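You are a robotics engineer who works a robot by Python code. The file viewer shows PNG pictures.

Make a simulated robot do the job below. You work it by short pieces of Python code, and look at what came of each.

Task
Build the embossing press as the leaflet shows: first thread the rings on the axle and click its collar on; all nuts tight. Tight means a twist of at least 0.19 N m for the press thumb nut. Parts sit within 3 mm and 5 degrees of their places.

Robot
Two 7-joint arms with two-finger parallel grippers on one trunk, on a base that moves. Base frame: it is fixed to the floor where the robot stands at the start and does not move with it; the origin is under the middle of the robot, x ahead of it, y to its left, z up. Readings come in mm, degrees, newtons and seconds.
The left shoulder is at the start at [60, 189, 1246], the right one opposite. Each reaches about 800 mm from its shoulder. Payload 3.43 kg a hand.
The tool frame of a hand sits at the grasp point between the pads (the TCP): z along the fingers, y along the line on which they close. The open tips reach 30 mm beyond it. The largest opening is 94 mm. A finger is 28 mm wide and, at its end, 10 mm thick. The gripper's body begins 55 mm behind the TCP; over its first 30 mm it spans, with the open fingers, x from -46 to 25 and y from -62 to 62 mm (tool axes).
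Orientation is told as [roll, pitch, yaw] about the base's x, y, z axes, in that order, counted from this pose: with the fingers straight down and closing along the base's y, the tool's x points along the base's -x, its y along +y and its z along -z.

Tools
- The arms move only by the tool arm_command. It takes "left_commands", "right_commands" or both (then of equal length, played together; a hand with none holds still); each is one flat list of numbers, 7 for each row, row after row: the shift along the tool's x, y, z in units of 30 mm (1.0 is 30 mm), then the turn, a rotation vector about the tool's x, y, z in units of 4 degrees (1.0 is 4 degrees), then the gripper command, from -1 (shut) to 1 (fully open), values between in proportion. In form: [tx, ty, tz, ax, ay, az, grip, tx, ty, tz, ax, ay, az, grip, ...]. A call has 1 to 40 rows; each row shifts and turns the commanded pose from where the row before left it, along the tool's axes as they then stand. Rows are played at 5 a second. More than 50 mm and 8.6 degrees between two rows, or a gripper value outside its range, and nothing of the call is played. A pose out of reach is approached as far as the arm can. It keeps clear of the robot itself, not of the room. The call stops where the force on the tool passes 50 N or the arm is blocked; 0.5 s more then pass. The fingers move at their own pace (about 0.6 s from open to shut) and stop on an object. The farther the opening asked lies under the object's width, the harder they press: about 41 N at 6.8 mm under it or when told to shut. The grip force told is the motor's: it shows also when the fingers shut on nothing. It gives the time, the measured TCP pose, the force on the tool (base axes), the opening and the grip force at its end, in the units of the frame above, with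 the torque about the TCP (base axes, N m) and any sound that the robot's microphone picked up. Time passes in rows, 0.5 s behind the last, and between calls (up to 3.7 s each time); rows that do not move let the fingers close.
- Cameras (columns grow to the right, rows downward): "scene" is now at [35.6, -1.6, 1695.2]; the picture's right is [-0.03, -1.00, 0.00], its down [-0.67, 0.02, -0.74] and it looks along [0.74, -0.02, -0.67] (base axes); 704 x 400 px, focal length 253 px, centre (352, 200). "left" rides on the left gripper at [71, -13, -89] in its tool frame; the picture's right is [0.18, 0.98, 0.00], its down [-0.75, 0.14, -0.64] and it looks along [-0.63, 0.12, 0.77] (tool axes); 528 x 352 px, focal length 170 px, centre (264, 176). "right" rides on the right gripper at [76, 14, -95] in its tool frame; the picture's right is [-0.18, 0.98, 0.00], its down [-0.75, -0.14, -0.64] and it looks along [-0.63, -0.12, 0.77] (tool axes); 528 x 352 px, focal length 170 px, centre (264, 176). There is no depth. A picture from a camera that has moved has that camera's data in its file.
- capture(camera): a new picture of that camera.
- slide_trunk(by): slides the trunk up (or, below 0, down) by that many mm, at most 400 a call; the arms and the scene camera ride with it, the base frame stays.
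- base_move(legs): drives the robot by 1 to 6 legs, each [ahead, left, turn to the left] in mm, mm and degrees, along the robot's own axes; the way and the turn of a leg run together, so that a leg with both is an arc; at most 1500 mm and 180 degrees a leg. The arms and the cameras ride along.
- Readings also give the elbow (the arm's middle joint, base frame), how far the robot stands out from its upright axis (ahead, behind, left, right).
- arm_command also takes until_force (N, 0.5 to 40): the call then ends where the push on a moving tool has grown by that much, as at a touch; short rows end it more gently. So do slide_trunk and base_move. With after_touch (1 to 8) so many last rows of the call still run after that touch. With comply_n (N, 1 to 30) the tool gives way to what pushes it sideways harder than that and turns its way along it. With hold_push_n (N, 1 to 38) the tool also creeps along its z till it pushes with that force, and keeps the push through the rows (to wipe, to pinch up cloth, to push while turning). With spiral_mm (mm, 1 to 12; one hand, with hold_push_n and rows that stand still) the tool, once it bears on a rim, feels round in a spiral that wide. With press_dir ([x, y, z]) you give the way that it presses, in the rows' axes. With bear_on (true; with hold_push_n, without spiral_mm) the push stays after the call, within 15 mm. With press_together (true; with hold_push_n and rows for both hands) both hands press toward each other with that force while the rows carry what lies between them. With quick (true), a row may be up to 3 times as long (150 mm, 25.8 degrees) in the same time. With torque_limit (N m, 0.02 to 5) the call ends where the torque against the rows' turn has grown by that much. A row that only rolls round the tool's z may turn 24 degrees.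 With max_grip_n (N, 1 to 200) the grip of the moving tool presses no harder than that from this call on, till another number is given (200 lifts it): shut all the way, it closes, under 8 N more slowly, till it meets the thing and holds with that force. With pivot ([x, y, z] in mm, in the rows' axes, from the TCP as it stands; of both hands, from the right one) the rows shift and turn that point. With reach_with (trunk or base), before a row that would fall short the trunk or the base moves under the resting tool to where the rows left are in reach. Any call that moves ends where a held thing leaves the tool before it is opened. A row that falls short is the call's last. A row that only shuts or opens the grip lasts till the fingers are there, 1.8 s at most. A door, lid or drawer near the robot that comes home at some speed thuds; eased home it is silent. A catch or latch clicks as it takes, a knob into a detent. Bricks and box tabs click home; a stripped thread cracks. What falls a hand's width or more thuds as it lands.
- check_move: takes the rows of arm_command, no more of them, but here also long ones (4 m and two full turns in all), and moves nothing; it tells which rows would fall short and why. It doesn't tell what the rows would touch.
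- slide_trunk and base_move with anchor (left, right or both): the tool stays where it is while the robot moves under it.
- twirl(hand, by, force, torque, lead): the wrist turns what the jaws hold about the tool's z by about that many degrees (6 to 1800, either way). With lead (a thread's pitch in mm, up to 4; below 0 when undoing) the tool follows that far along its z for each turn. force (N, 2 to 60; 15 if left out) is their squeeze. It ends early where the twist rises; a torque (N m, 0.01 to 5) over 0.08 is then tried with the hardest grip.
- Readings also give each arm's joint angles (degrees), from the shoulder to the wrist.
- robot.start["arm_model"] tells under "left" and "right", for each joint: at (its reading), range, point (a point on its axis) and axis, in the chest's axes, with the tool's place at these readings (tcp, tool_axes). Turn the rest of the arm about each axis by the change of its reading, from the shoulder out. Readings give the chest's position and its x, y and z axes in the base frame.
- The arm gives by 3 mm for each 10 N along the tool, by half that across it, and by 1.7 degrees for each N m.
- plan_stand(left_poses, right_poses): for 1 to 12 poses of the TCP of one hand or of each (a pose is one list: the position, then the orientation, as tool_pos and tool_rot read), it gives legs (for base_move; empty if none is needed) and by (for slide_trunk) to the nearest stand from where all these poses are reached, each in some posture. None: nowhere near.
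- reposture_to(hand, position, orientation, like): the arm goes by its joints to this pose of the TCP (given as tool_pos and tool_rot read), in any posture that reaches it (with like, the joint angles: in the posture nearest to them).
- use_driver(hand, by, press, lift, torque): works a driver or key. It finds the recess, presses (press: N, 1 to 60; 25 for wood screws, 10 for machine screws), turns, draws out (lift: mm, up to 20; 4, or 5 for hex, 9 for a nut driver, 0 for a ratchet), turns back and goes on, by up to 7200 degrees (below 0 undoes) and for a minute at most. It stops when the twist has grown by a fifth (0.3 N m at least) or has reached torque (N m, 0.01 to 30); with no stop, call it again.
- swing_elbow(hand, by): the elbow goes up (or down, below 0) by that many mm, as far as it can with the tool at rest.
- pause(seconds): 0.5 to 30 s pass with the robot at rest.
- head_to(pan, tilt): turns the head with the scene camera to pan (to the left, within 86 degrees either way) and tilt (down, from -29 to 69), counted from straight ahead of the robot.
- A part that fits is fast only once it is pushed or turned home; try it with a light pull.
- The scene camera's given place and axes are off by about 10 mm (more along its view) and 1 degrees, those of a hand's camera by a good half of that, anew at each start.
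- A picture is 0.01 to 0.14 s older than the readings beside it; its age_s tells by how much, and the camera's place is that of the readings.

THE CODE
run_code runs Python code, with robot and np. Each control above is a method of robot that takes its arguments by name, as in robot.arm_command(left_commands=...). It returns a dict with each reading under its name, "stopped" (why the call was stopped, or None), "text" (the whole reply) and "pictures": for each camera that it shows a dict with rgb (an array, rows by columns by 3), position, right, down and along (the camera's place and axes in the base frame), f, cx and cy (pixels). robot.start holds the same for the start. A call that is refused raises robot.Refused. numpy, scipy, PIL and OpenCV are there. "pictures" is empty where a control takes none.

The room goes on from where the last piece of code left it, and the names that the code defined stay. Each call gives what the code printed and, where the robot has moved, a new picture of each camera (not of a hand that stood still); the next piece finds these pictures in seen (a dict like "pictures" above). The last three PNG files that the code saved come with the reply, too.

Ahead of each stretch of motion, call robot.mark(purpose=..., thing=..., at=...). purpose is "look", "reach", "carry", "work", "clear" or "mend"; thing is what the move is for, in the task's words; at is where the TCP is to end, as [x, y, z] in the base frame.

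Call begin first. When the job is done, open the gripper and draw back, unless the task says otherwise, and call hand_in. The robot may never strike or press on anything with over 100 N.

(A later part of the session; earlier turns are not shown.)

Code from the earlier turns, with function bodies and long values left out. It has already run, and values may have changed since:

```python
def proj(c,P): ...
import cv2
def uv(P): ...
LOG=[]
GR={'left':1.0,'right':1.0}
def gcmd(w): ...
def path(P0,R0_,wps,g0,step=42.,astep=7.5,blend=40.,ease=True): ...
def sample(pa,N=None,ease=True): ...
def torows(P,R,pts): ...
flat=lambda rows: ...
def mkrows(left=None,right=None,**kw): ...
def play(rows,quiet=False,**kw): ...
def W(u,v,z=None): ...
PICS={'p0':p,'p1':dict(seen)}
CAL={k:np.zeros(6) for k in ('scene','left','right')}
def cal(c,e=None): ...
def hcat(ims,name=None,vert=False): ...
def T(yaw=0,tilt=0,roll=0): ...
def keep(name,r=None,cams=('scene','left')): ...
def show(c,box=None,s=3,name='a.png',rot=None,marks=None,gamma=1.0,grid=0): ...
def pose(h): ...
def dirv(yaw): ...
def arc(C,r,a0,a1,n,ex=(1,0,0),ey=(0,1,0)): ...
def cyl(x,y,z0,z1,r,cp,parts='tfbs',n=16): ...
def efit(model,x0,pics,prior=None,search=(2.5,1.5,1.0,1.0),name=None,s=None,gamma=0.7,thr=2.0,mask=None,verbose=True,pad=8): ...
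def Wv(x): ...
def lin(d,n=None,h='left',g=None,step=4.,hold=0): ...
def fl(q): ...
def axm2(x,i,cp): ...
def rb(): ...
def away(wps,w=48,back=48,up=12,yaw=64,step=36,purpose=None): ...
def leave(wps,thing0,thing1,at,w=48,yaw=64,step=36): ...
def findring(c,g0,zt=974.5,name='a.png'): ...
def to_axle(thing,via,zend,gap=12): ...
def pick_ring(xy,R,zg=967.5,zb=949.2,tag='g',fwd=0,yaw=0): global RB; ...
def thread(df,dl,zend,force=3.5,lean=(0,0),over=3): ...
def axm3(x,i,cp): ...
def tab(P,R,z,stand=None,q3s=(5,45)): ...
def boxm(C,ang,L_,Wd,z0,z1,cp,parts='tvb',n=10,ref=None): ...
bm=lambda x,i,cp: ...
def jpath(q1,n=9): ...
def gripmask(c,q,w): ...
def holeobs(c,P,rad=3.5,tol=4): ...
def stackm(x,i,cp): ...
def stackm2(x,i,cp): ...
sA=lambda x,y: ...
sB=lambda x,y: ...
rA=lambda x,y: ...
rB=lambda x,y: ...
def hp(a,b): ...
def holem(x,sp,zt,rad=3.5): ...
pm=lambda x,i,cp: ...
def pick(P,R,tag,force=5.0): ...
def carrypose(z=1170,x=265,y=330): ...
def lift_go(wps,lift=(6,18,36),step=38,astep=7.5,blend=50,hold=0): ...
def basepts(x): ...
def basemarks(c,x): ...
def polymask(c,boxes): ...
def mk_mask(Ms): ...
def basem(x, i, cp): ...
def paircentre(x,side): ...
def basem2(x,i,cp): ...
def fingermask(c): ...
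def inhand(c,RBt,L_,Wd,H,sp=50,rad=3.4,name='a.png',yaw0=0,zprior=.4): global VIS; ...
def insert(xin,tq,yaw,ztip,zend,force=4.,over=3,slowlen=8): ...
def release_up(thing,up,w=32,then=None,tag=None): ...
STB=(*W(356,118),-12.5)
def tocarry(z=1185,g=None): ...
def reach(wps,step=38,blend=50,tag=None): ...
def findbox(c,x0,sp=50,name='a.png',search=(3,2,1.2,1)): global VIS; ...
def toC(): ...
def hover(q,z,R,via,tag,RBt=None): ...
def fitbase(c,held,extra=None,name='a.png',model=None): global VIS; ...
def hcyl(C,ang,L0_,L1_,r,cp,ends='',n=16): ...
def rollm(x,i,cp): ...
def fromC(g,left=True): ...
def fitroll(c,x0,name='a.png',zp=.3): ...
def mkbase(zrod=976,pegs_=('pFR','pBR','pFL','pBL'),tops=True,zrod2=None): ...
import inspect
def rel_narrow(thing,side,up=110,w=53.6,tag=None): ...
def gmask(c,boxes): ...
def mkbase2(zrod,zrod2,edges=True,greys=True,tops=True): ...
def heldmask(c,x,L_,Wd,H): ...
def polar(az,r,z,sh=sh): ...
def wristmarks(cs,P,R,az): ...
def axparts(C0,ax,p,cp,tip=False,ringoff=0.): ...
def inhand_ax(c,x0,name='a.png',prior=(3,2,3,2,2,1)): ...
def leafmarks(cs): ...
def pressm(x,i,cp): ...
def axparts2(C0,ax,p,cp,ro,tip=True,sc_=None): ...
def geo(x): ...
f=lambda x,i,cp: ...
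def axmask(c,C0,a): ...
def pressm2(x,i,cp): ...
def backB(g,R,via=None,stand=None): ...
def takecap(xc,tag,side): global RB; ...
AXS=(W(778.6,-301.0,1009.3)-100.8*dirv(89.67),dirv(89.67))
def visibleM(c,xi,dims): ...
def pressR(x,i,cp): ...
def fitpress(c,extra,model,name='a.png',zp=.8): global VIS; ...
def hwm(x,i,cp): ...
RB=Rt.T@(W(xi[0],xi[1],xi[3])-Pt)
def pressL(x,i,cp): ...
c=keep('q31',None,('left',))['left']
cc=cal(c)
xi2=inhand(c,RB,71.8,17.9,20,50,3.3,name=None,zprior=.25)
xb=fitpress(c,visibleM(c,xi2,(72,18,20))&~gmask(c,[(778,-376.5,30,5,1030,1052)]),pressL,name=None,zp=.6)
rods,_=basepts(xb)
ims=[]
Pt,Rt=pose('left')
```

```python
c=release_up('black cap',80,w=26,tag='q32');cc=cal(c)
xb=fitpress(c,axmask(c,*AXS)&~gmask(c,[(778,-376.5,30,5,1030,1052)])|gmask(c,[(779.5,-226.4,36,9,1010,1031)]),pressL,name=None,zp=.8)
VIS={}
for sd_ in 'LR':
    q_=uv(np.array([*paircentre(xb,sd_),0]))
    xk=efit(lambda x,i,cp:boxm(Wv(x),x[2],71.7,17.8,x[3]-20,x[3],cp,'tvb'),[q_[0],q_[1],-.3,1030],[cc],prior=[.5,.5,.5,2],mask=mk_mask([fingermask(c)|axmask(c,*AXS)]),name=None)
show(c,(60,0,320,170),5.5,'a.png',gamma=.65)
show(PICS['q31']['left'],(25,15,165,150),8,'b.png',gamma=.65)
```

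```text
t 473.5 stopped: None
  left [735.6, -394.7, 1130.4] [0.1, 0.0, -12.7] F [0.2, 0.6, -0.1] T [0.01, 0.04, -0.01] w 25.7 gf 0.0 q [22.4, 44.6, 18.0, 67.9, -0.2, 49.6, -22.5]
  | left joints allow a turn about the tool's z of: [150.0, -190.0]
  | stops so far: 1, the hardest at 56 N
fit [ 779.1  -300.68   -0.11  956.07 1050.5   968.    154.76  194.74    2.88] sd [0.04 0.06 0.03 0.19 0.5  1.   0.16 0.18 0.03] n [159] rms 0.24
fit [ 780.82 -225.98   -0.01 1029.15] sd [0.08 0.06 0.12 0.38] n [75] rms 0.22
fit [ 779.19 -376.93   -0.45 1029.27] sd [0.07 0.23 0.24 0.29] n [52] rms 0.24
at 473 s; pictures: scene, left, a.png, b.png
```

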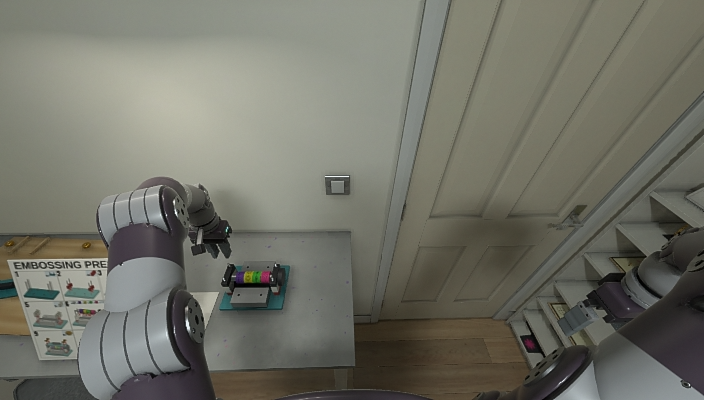

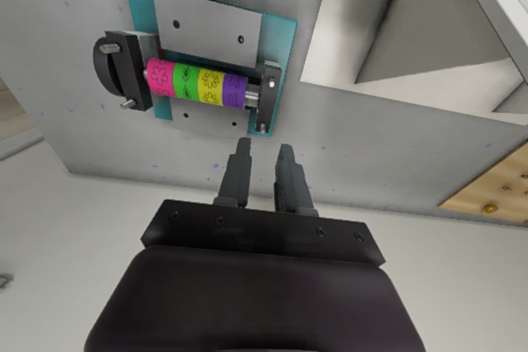

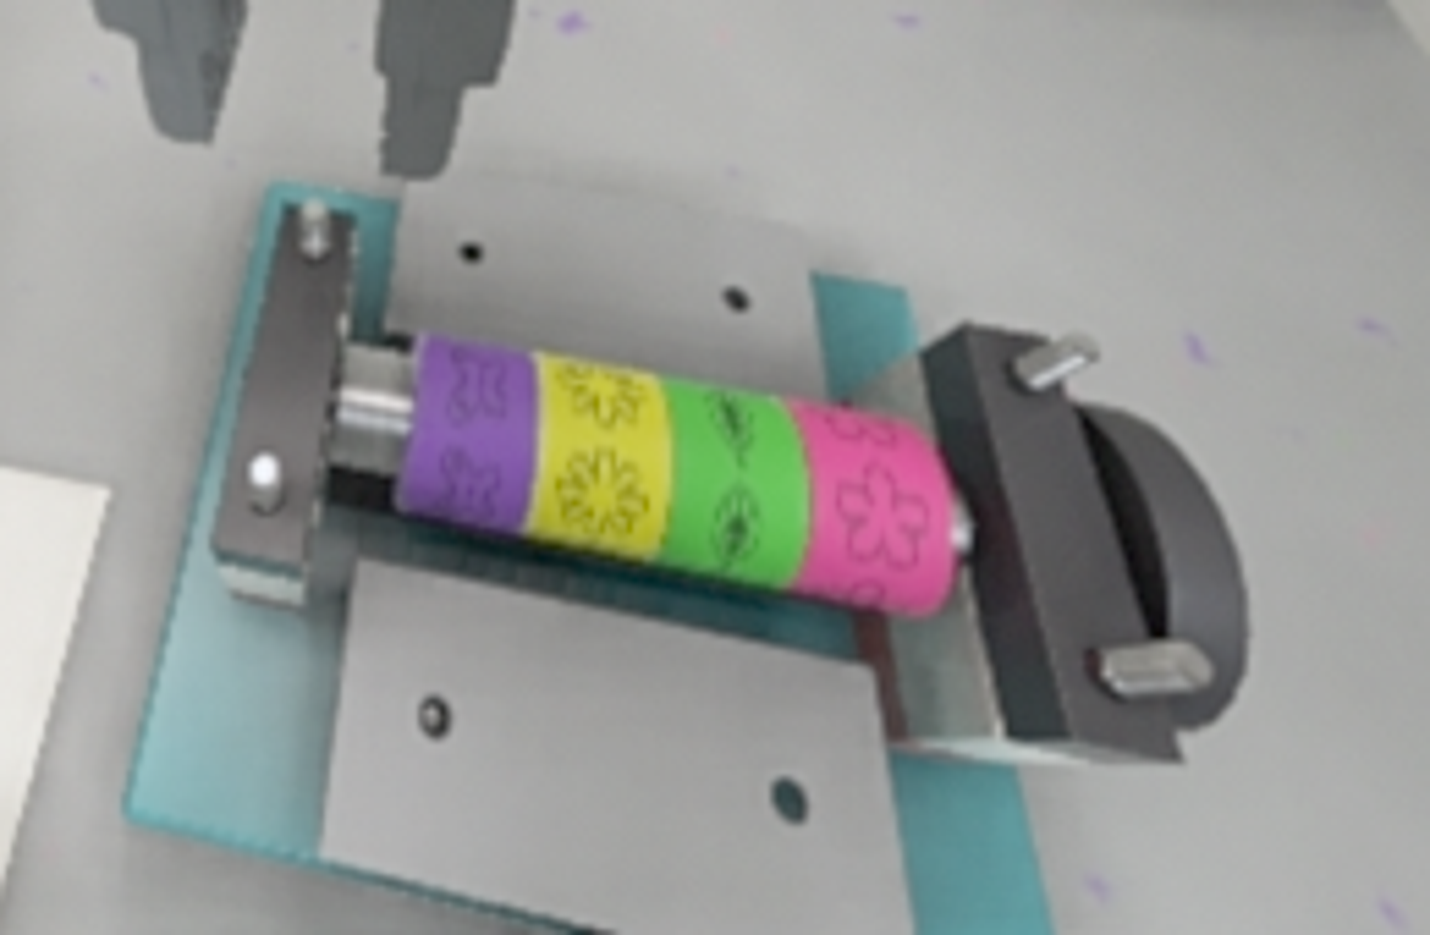

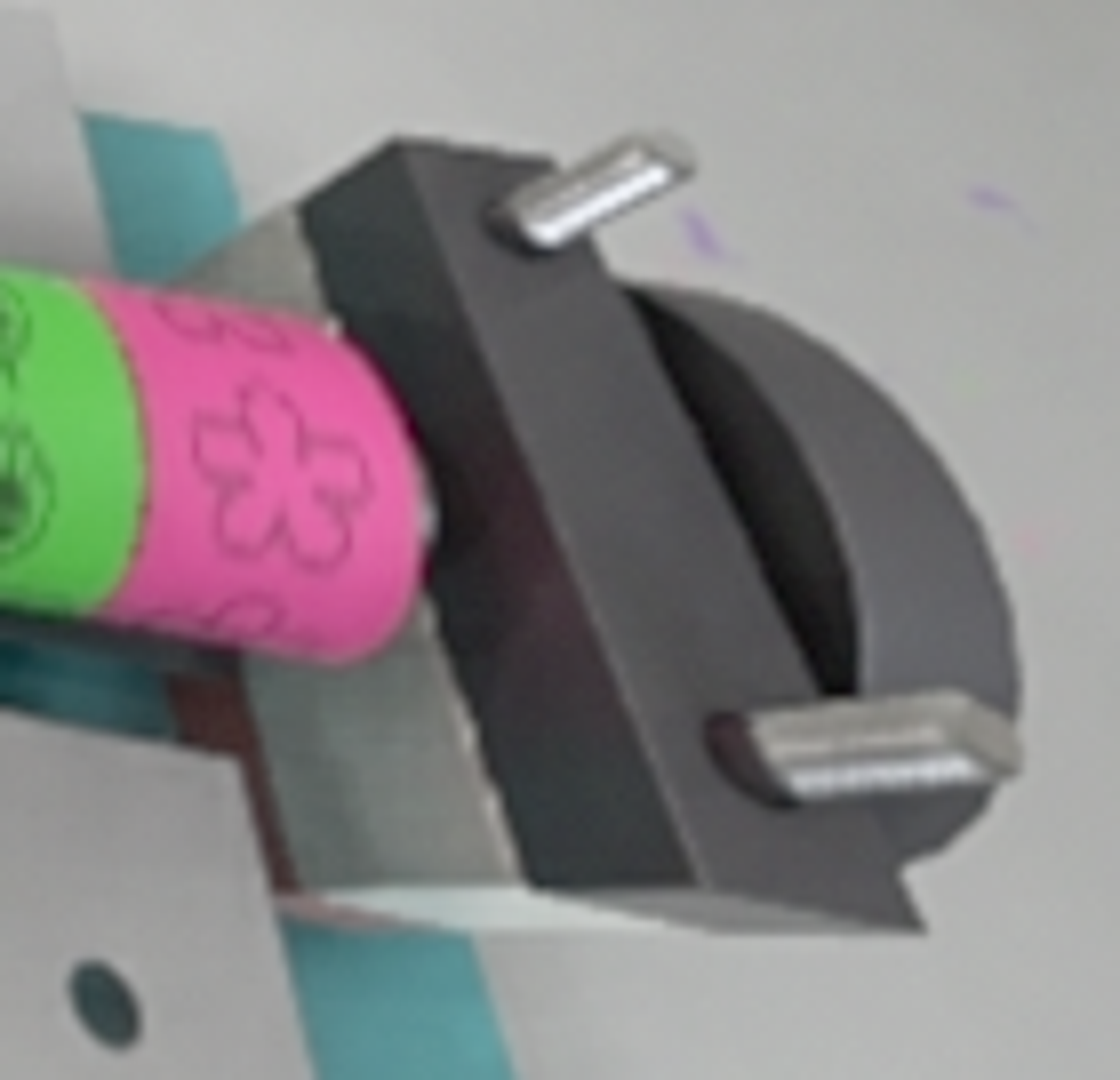

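```python
Rt_=T(100.9,0)
robot.mark(purpose='reach',thing='top plate',at=list(map(float,W(781,522.3,990))))
backB(gcmd(36),T(60,0),[(W(745,-285,1150),T(8,0))],STB)
c=reach([(W(750,510,1115),T(92,0)),(W(781,522.3,1070),Rt_),(W(781,522.3,1025),Rt_)],tag='reach_plate',blend=30)
show(c,(130,0,400,220),5,'b.png',gamma=.6)
def platem(x,i,cp,holes=(0,1,2,3)):
    u_,v_,an,zt,L_,Wd,th,rad=x[:8]
    a_=np.radians(an);n_=np.array([-np.sin(a_),np.cos(a_)]);out=boxm(Wv(x),an,L_,Wd,zt-th,zt,cp,'tb',16)
    for s_ in (1,-1): out+=holem([*(np.array([u_,v_])+25*s_*n_),an],150,zt,rad)
    return out
VIS={}
xp=efit(platem,[781,522.3,100.9,956.4,172,72,7,3.4],[cal(c)],prior=[4,4,3,.5,5,5,.5,.3],mask=mk_mask([fingermask(c)]),name='a.png',search=(4,2.5,1.2,1))
```

```text
t 476.2 stopped: None
  left [474.9, -387.9, 1184.6] [-0.2, 0.1, 47.4] F [-0.2, -0.3, 0.6] T [-0.01, -0.02, 0.0] w 35.8 gf 0.1 q [34.3, -5.8, 33.7, 123.8, 0.4, 28.3, 25.2]
  | left joints allow a turn about the tool's z of: [190.0, -140.0]
  | stops so far: 1, the hardest at 56 N
t 480.3 stopped: None
  | stops so far: 1, the hardest at 56 N
  base [374.1   38.4  -12.67] [376.3, 41.1, -12.8] chest [374.1, 38.4, 1328.5] out [319.0, 264.0, 379.0, 535.0]
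[356.92 118.46   0.  ]
every row is in reach 9
t 482.6 stopped: None
  left [874.4, 342.9, 1024.4] [0.1, 0.0, 88.2] F [0.3, 0.3, 0.8] T [0.0, -0.01, 0.02] w 35.8 gf 0.0 q [30.8, 42.6, 31.4, 79.5, 0.0, 26.5, 70.1]
  | left joints allow a turn about the tool's z of: [240.0, -100.0]
  | stops so far: 1, the hardest at 56 N
  miss uvz [-1.83  2.22 -0.58] deg [ 0.09  0.15 -0.25] | reading-cam [ 0.18 -0.54 -0.02]
fit [780.06 523.22 100.71 955.84 175.71  71.35   7.     3.42] sd [0.05 0.05 0.04 0.15 0.13 0.11 0.5  0.03] n [113] rms 0.16
at 483 s; pictures: scene, right, left, b.png, a.png
```

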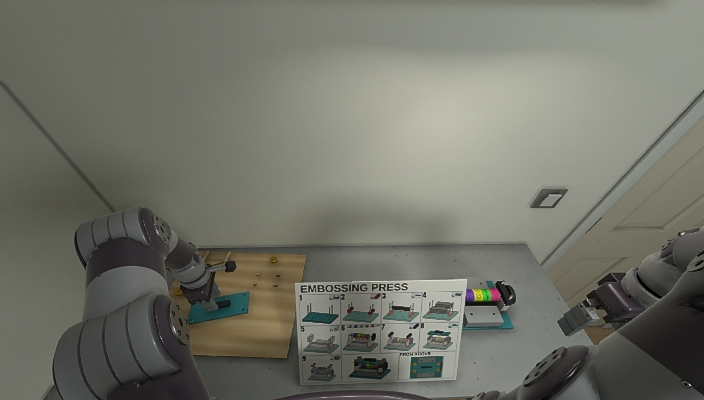

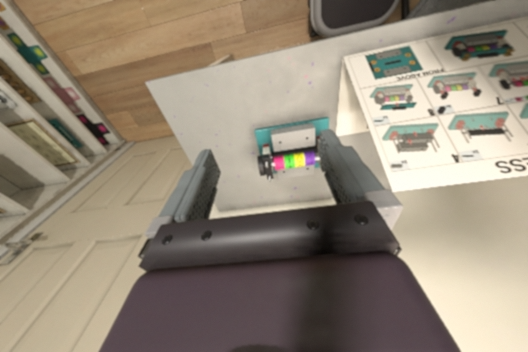

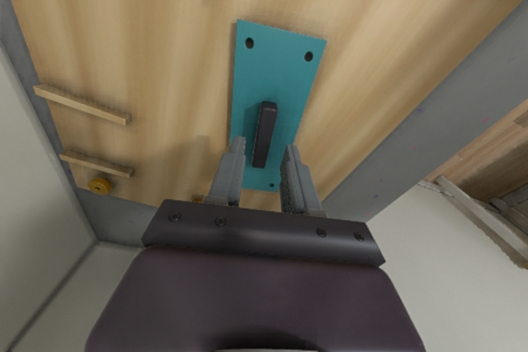

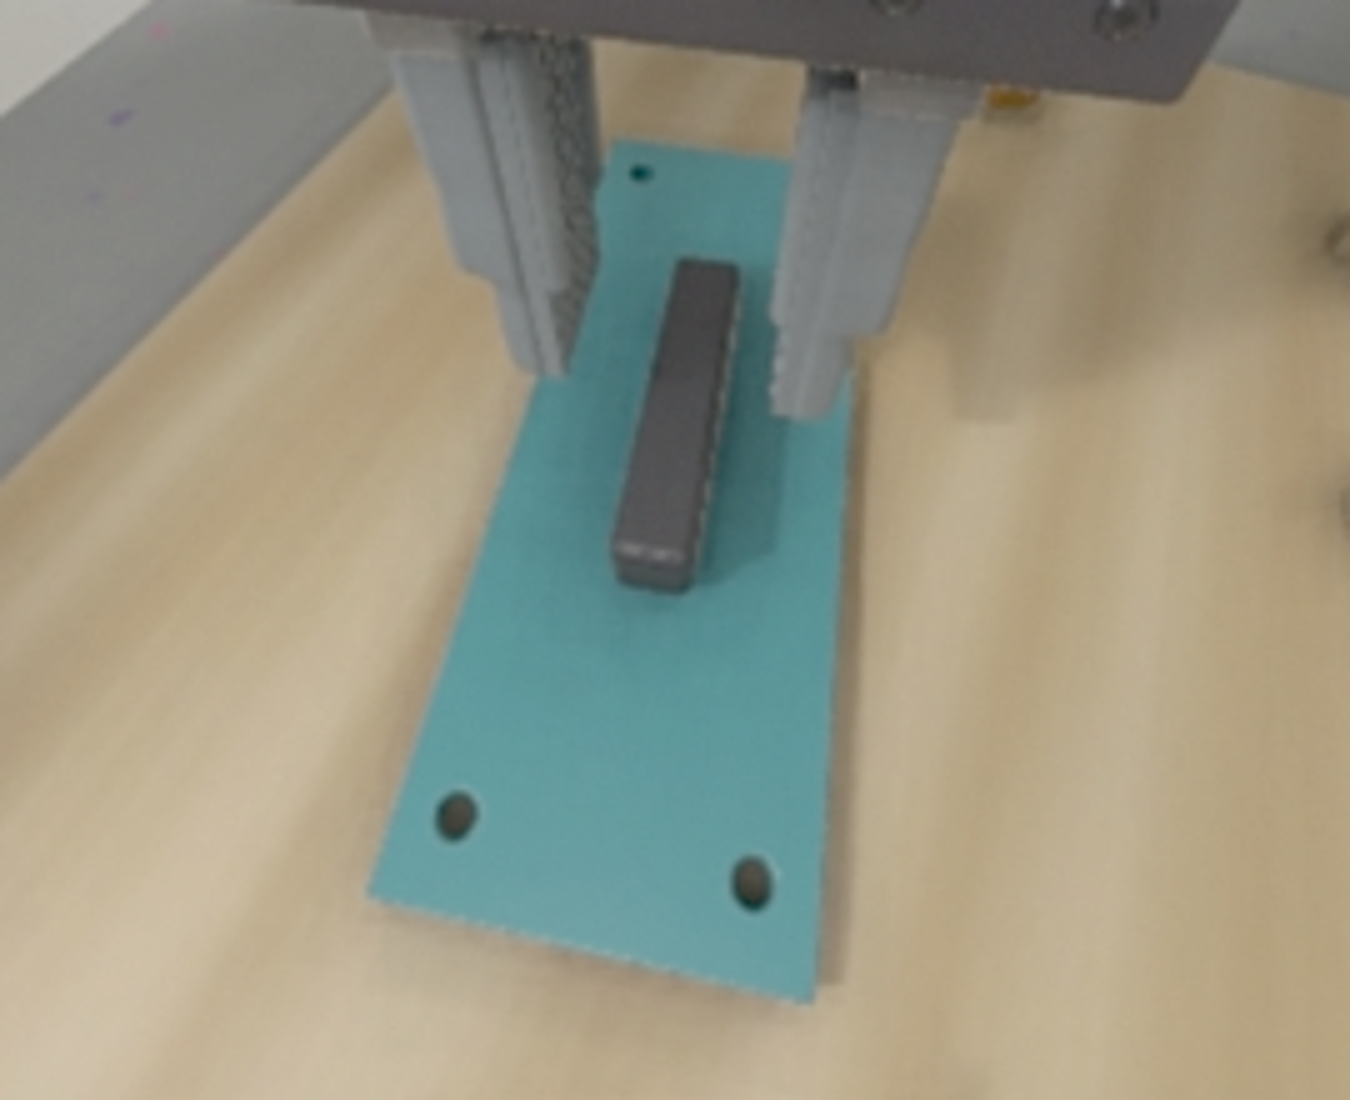

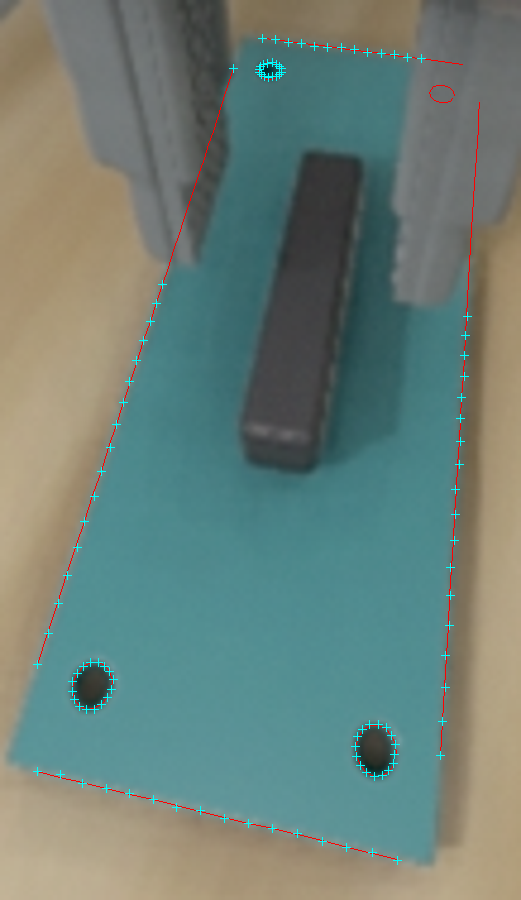

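```python
e_=dirv(89.67);ex_=dirv(-0.33);ez_=np.array([0,0,1.])
def hwrel(x,i,cp):
    # x: u,v of right rod pair, z of cap top, handwheel inner face (from pair, outward), radius, thickness
    C=W(x[0],x[1],x[2]);out=[]
    for s_ in (-1,1):
        q=(C+25*s_*ex_)[:2];out+=cyl(*q,x[2]+3,x[2]+19,2.85,cp,'s',20)
    out+=boxm(W(x[0],x[1]+x[6]),-.33,71.8,17.9,x[2]-20,x[2],cp,'t',ref=9)[:2]
    Cw=C-[0,0,20]-x[3]*e_
    out+=[arc(Cw,x[4],np.radians(62),np.radians(118),24,ex_,ez_)]
    out+=[arc(Cw-x[5]*e_,x[4],np.radians(50),np.radians(130),24,ex_,ez_)]
    return out
for k,nm in (('q30','a.png'),('q31','b.png'),('q32','c.png')):
    VIS={};cc=cal(PICS[k]['left'])
    x=efit(hwrel,[778.9,-376.3,1029.4,12.2,28.7,12.8,0],[cc],prior=[2,2,1,2,.1,.6,.4],name=nm,search=(2,1.2,1),thr=1.0,gamma=.5)
```

```text
fit [ 779.07 -376.54 1030.42   11.68   28.66   12.99   -0.84] sd [0.07 0.19 0.35 0.22 0.1  0.07 0.19] n [116] rms 0.17
fit [ 779.96 -376.48 1030.02   12.17   28.74   13.12    0.01] sd [0.07 0.19 0.29 0.21 0.1  0.07 0.4 ] n [96] rms 0.2
fit [ 779.1  -375.91 1030.05   11.58   28.67   12.89   -0.69] sd [0.08 0.19 0.44 0.25 0.1  0.08 0.21] n [115] rms 0.15
at 483 s; pictures: a.png, b.png, c.png
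```

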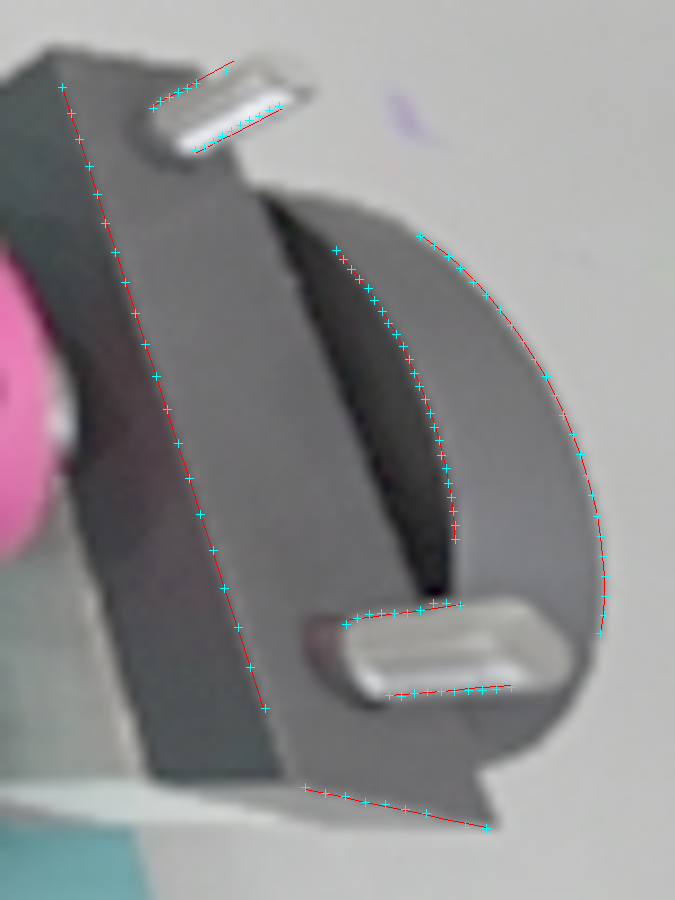

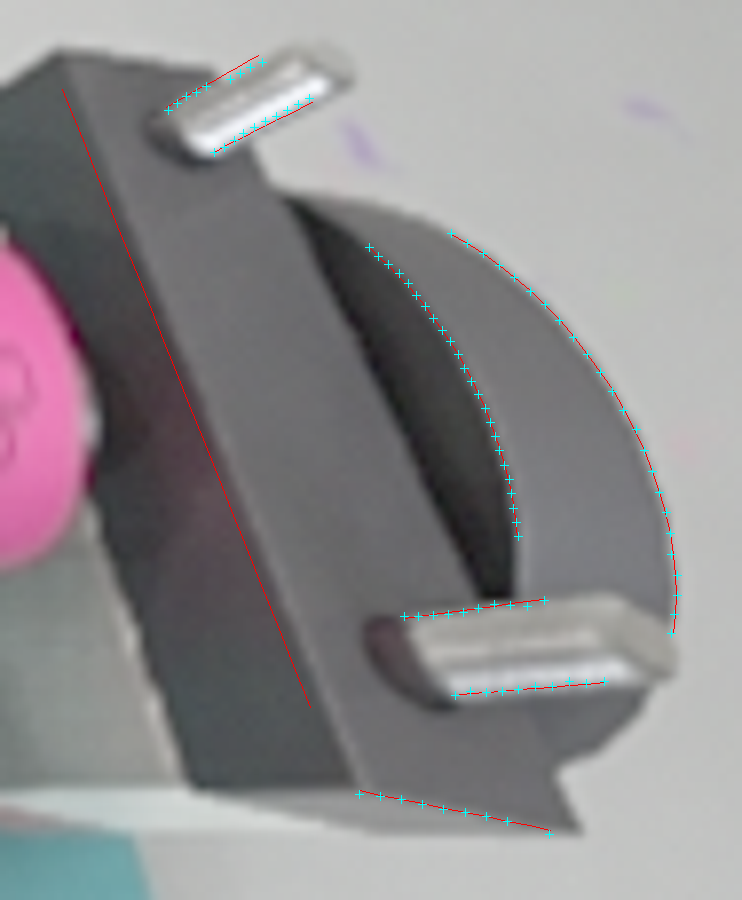

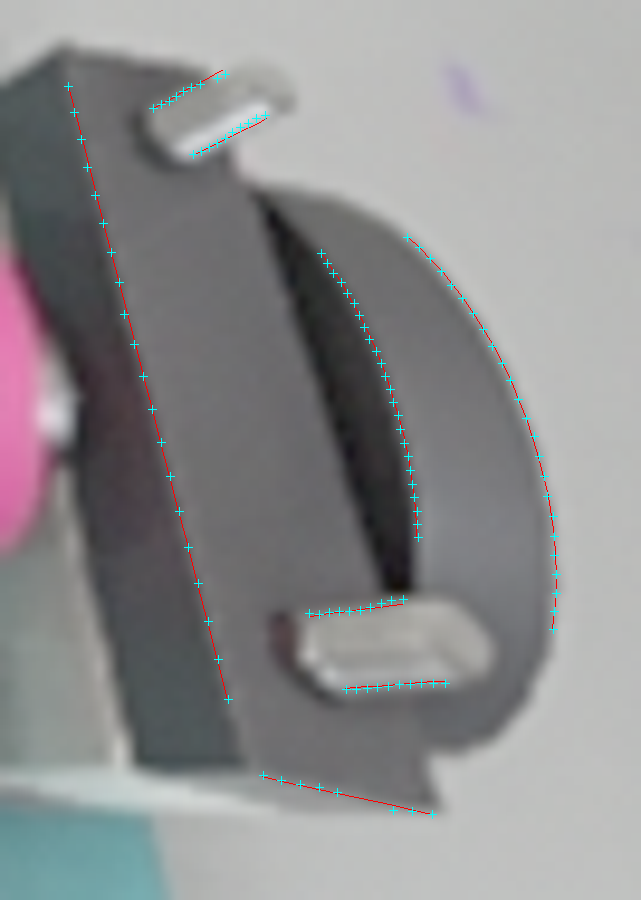

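```python
PARK=pose('right');print(uv(PARK[0]),CAL['right'],GR)
Rr=T(-0.33,0)
robot.mark(purpose='mend',thing='axle handwheel',at=list(map(float,W(778.2,-381,1062))))
wps=[(W(740,-370,1170),Rr,-1),(W(778.2,-372.5,1125),Rr,-1),(W(778.2,-372.5,1092),Rr,-1)]
rows=mkrows(right=wps,step=36,blend=35)['right'];t_=robot.check_move(right_commands=flat(rows))['text'];print(t_,len(rows));assert t_.startswith('every')
r=play({'right':rows+[[0]*6+[-1]]})
c=keep('r0',r,('right',))['right'];print(uv(pose('right')[0]))
show(c,(120,0,420,220),4.5,'a.png',gamma=.7)
```

```text
[ 585.61 -350.36 1287.  ] [  2.08  -1.86 -10.61  -0.02  -0.05  -0.09   0.  ] {'left': -0.23404255319148937, 'right': 1.0}
every row is in reach 10
t 485.4 stopped: None
  right [679.1, -532.8, 1093.9] [0.1, -0.1, -12.7] F [0.8, -0.2, 0.4] T [0.01, 0.03, 0.0] w 0.0 gf 32.5 q [40.1, 49.3, 8.8, 82.7, 0.4, 39.1, -40.4]
  | right joints allow a turn about the tool's z of: [210.0, -130.0]
  | stops so far: 1, the hardest at 56 N
[ 778.32 -373.19 1093.9 ]
at 485 s; pictures: scene, right, a.png
```

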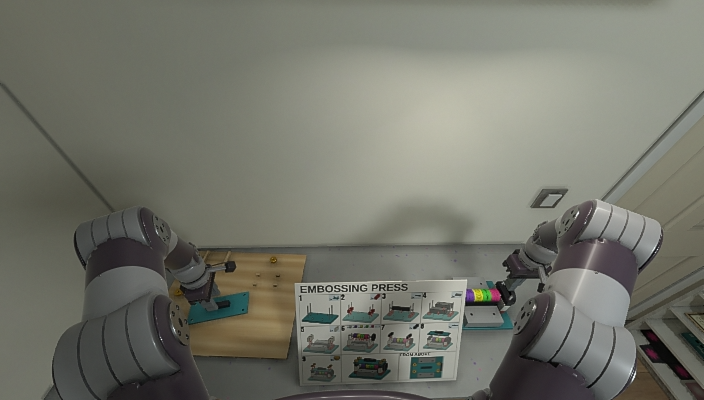

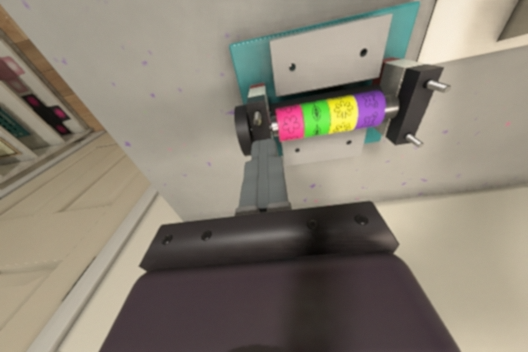

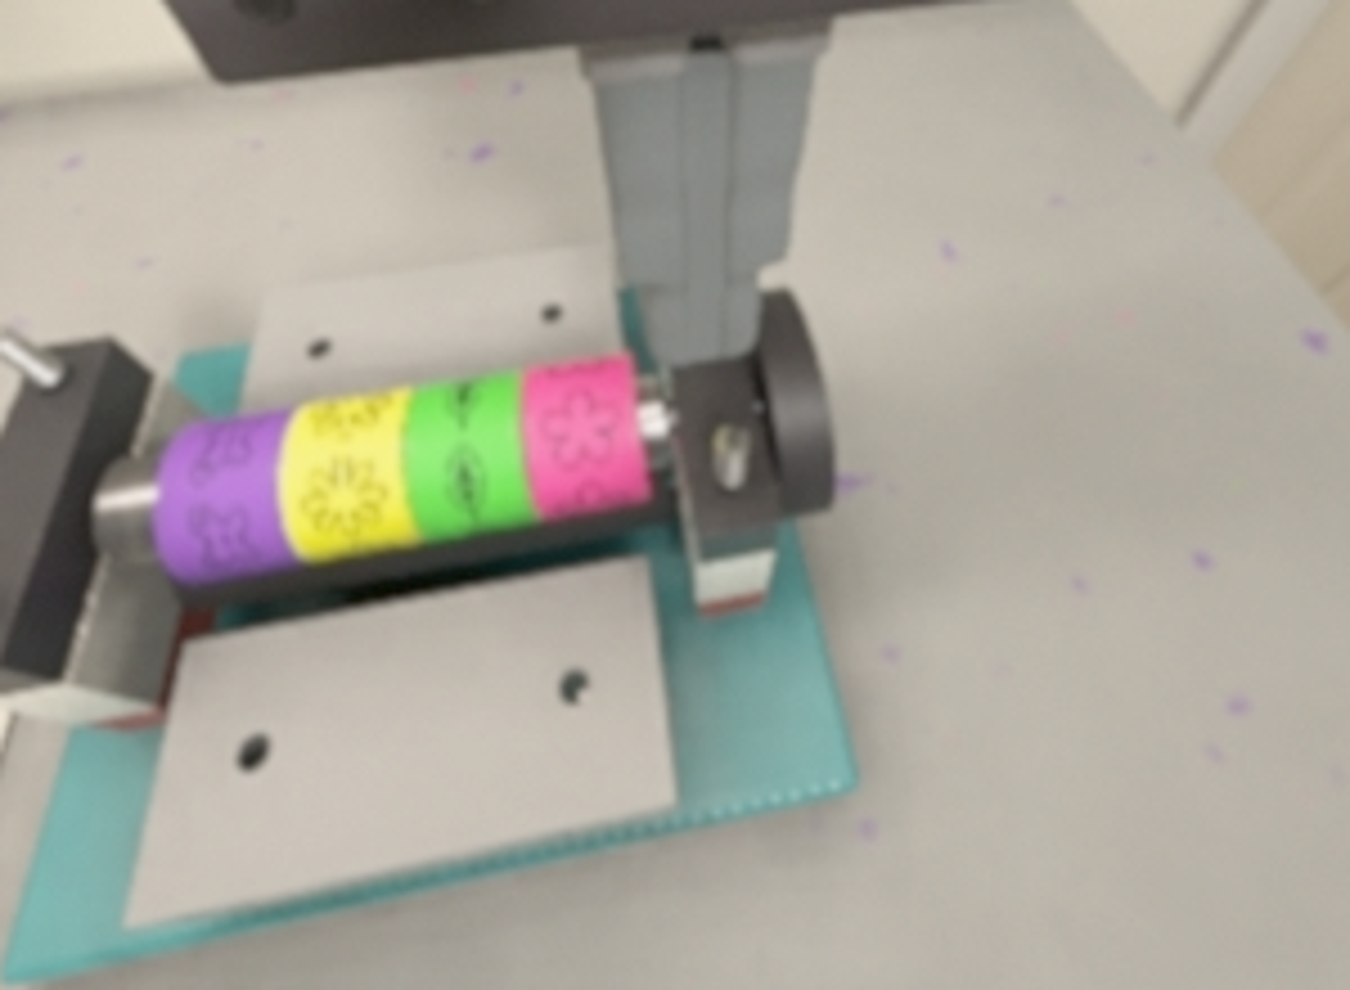

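```python
def rfit(c,name='a.png',hw0=12.0):
    global VIS
    cc=cal(c);Pr,Rr_=pose('right')
    K=np.array([Pr+Rr_@[x,y,z] for x in (-15,15) for y,z in ((-11,31),(11,31),(-19,10),(19,10),(-22,-55),(22,-55))])
    M=np.zeros(c['rgb'].shape[:2],np.uint8);cv2.fillConvexPoly(M,np.round(cv2.convexHull(proj(cc,K).astype(np.float32))-.5).astype(np.int32),1);M=cv2.dilate(M,np.ones((5,5),np.uint8))
    def f(x,i,cp):
        rods,_=basepts(x);a_=np.radians(x[2])
        E_=boxm(Wv(x),x[2],155,195,x[3]-10,x[3],cp,'t',16);out=[E_[1],(E_[2][0][:9],E_[2][1][:9])]
        for k in ('FL','BL'): out+=cyl(*rods[k],x[3]+76,x[3]+92,2.85,cp,'s',12)
        for s_ in (-1,1):
            C=[x[0]+s_*50*np.cos(a_),x[1]+s_*50*np.sin(a_),x[2]+90];out+=holem(C,70,x[3]+32.7,3.25)
            if s_<0: out+=boxm(W(*C[:2]),C[2],109.6,49.7,x[3],x[3]+32.7,cp,'t',ref=s_)
        Cw=np.array([*paircentre(x,'R'),x[3]+52.9])-x[4]*e_
        out+=[arc(Cw-12.9*e_,28.67,np.radians(70),np.radians(150),24,ex_,ez_),arc(Cw,28.67,np.radians(70),np.radians(130),14,ex_,ez_)]
        Cp=Cw+(43.1-12.9+x[5])*e_;out+=[arc(Cp,17.85,np.radians(60),np.radians(170),14,ex_,ez_)]
        return out
    VIS={}
    x=efit(f,[778.6,-301.7,-.33,956.4,hw0,0],[cc],prior=[4,4,.3,1.5,2,.5],mask=mk_mask([M]),name=name,search=(2.5,1.5,1,1),thr=1.2)
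    print('right pair',uv(np.array([*paircentre(x,'R'),x[3]+72.9])),'handwheel face',x[4]);return x
xr_=rfit(c)
cc=cal(c);Pr,Rr_=pose('right')
K=np.array([Pr+Rr_@[x,y,z] for x,y,z in ((14,-18,10),(14,-10,10),(11,-10,30),(11,10,30),(14,10,10),(14,18,10))])
show(c,(235,125,300,215),10,'b.png',gamma=.7,marks=[(proj(cc,K),(255,0,0))])
```

```text
fit [ 777.85 -300.42   -0.55  955.55    9.7    -1.02] sd [0.09 0.09 0.06 0.28 0.14 0.12] n [116] rms 0.24
right pair [ 777.13 -375.42 1028.45] handwheel face 9.696744900384228
at 485 s; pictures: a.png, b.png
```

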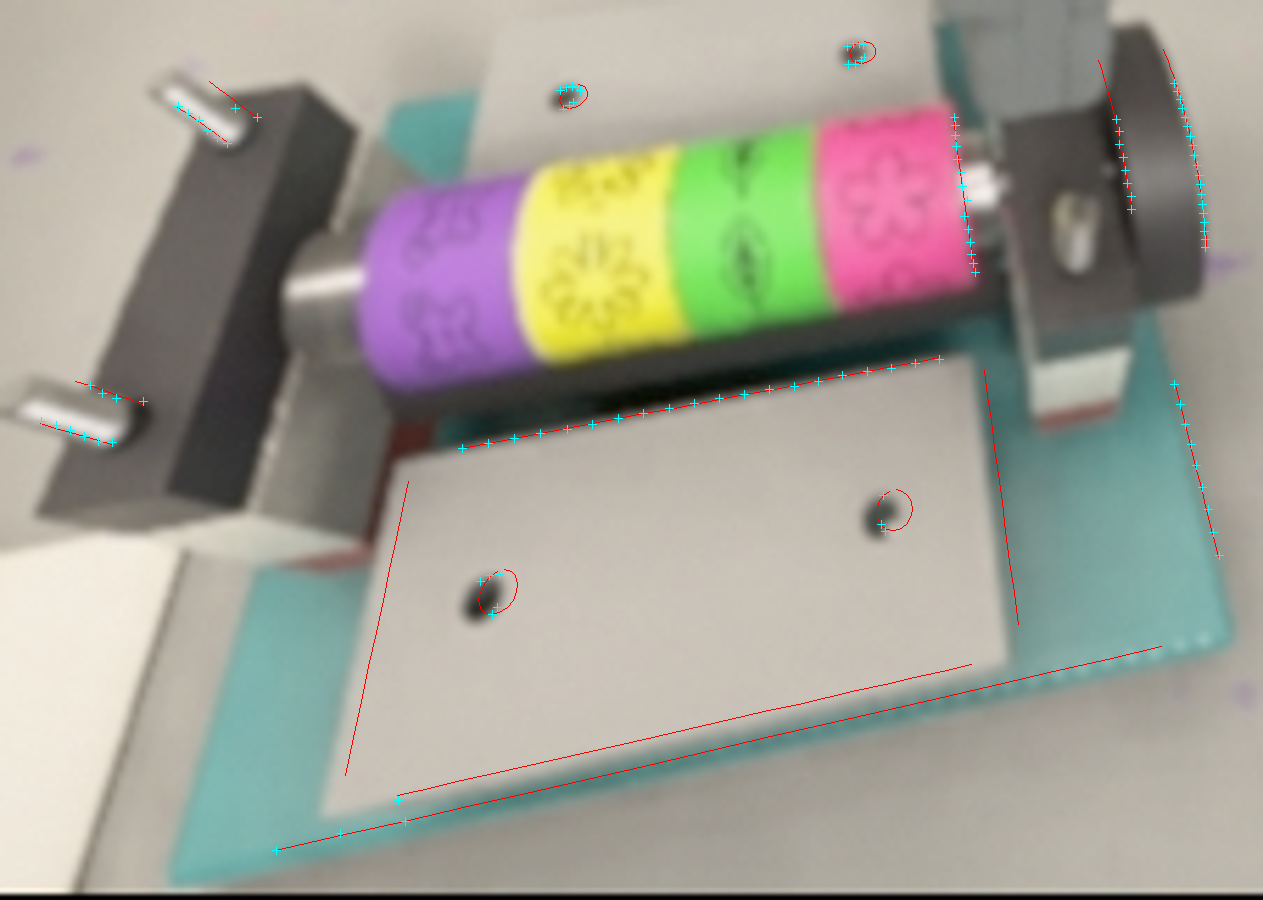

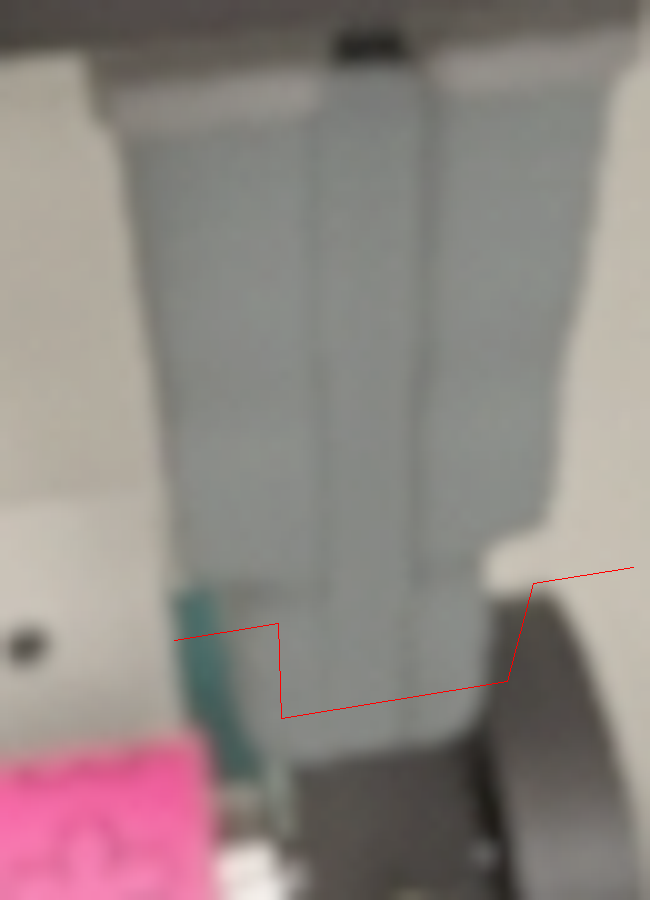

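```python
src=inspect.getsource(rfit).replace('[778.6,-301.7,-.33,956.4,hw0,0]','[776.5,-297.8,-.33,956.4,hw0,0]').replace('def rfit','def rfit2').replace('search=(2.5,1.5,1,1)','search=(3,2.5,1.5,1,1)')
exec(src)
xr_=rfit2(c)
```

```text
fit [ 777.16 -298.55   -1.02  956.47   11.26   -1.3 ] sd [0.05 0.06 0.04 0.15 0.1  0.1 ] n [180] rms 0.28
right pair [ 775.82 -373.54 1029.37] handwheel face 11.255873619740878
at 485 s; pictures: a.png
```

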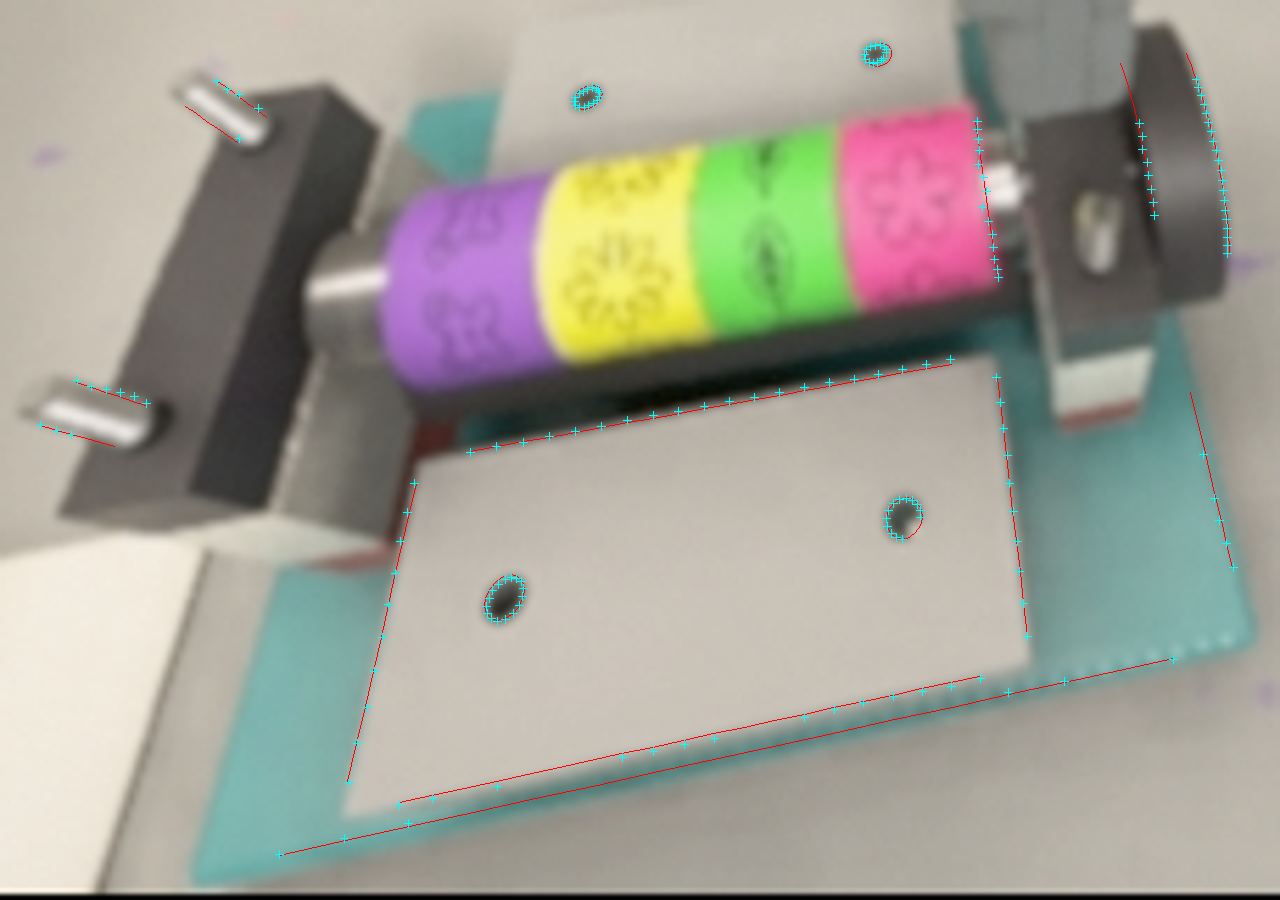

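```python
Pr,Rr_=pose('right')
r=play({'right':lin([0,0,1061.7-Pr[2]],n=7,h='right',hold=1)},until_force=4);assert not r['stopped']
print(uv(pose('right')[0]))
r=play({'right':lin(-11*dirv(89.67),n=8,h='right',hold=1)},until_force=6)
print(uv(pose('right')[0]))
c=keep('r1',r,('right',))['right']
xr1_=rfit2(c,hw0=14)
```

```text
t 487.2 stopped: None
  right [678.2, -532.0, 1062.0] [0.1, -0.1, -12.7] F [0.0, 0.2, -0.1] T [0.0, -0.01, 0.01] w 0.0 gf 32.2 q [40.1, 52.9, 10.1, 81.1, 0.4, 35.8, -40.4]
  | right joints allow a turn about the tool's z of: [210.0, -130.0]
  | stops so far: 1, the hardest at 56 N
[ 777.27 -372.6  1062.  ]
t 489.2 stopped: None
  right [676.6, -543.0, 1061.5] [0.2, -0.1, -12.7] F [0.5, 1.6, -0.1] T [0.02, 0.0, 0.0] w 0.0 gf 32.1 q [41.1, 54.2, 9.4, 79.2, 0.5, 37.2, -41.5]
  | right joints allow a turn about the tool's z of: [210.0, -130.0]
  | stops so far: 1, the hardest at 56 N
[ 778.09 -383.69 1061.5 ]
fit [ 779.23 -299.1    -0.94  954.73   15.     -1.34] sd [0.04 0.05 0.03 0.11 0.1  0.11] n [171] rms 0.26
right pair [ 778.   -374.09 1027.63] handwheel face 15.003817588178642
at 489 s; pictures: scene, right, a.png
```

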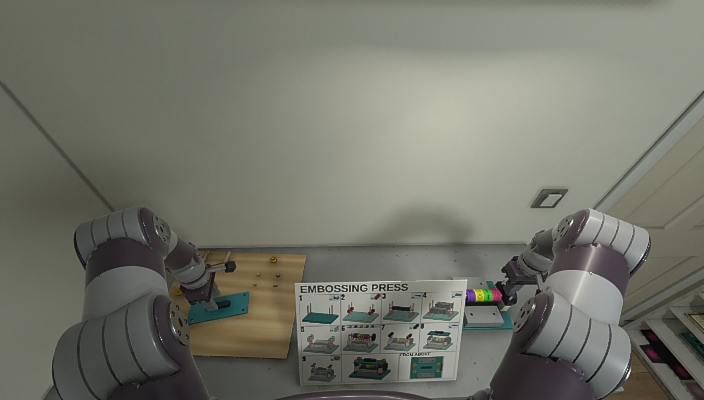

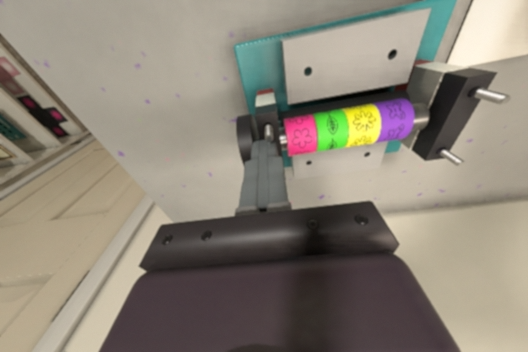

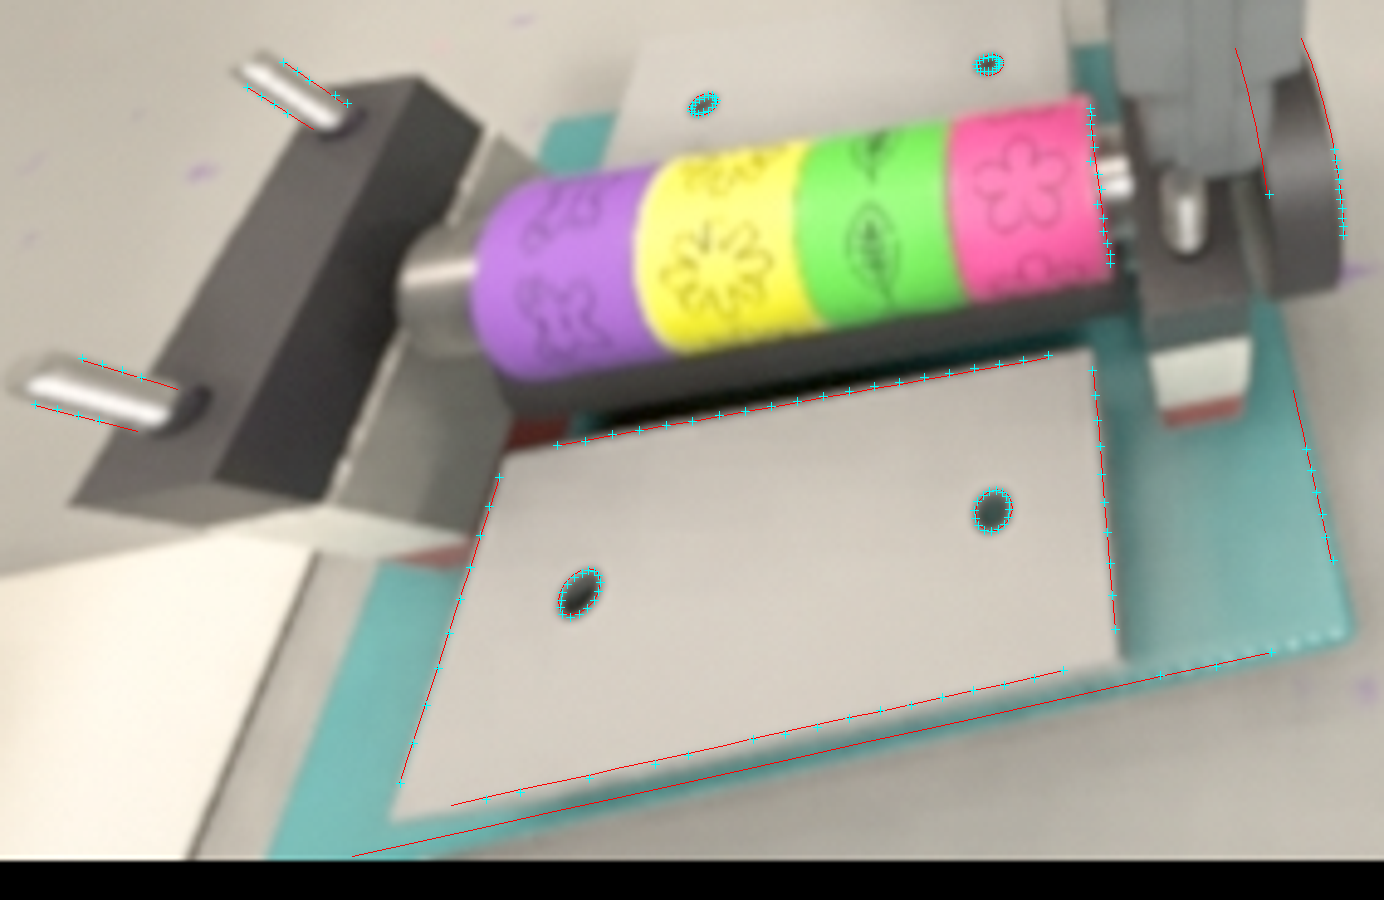

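```python
Pr,Rr_=pose('right')
robot.mark(purpose='clear',thing='axle handwheel',at=list(map(float,PARK[0])))
st=Pr+3*dirv(89.67)
pts=[(st,Rr_,-1),(st+[0,0,10],Rr_,-1),(st+[0,0,30],Rr_,-1)]+sample(path(st+[0,0,30],Rr_,[(st+[0,0,85],Rr_,-1),(PARK[0],PARK[1],1.0)],-1,step=40,blend=35))
r=play({'right':torows(Pr,Rr_,pts)})
c=keep('reach_plate2',None,('left',))['left'];VIS={}
xp=efit(platem,xp,[cal(c)],prior=[4,4,3,.5,1,1,.5,.3],mask=mk_mask([fingermask(c)]),name=None)
xhd=efit(lambda x,i,cp:boxm(Wv(x),x[2],x[3],x[4],xp[3],x[5],cp,'t',ref=3)+boxm(Wv(x),x[2],x[3],x[4],xp[3],x[5],cp,'b',ref=3),[xp[0],xp[1],xp[2],70,12,972],[cal(c)],prior=[.5,.5,.3,5,3,4],mask=mk_mask([fingermask(c)]),name='a.png',search=(4,2.5,1.5,1))
```

```text
t 492.1 stopped: None
  right [493.4, -467.4, 1286.8] [-0.4, -0.1, -12.6] F [-0.4, -0.1, 0.4] T [-0.01, 0.0, 0.03] w 93.9 gf 0.1 q [59.0, 6.7, 7.6, 113.9, -0.1, 51.5, -59.0]
  | right joints allow a turn about the tool's z of: [230.0, -110.0]
  | stops so far: 1, the hardest at 56 N
fit [780.23 523.23 100.64 955.64 175.65  71.46   7.     3.43] sd [0.06 0.05 0.05 0.15 0.13 0.11 0.5  0.04] n [113] rms 0.17
fit [780.1  523.39 100.72  67.9   14.62 974.6 ] sd [0.07 0.16 0.13 0.25 0.09 0.35] n [89] rms 0.23
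at 492 s; pictures: scene, right, a.png
```

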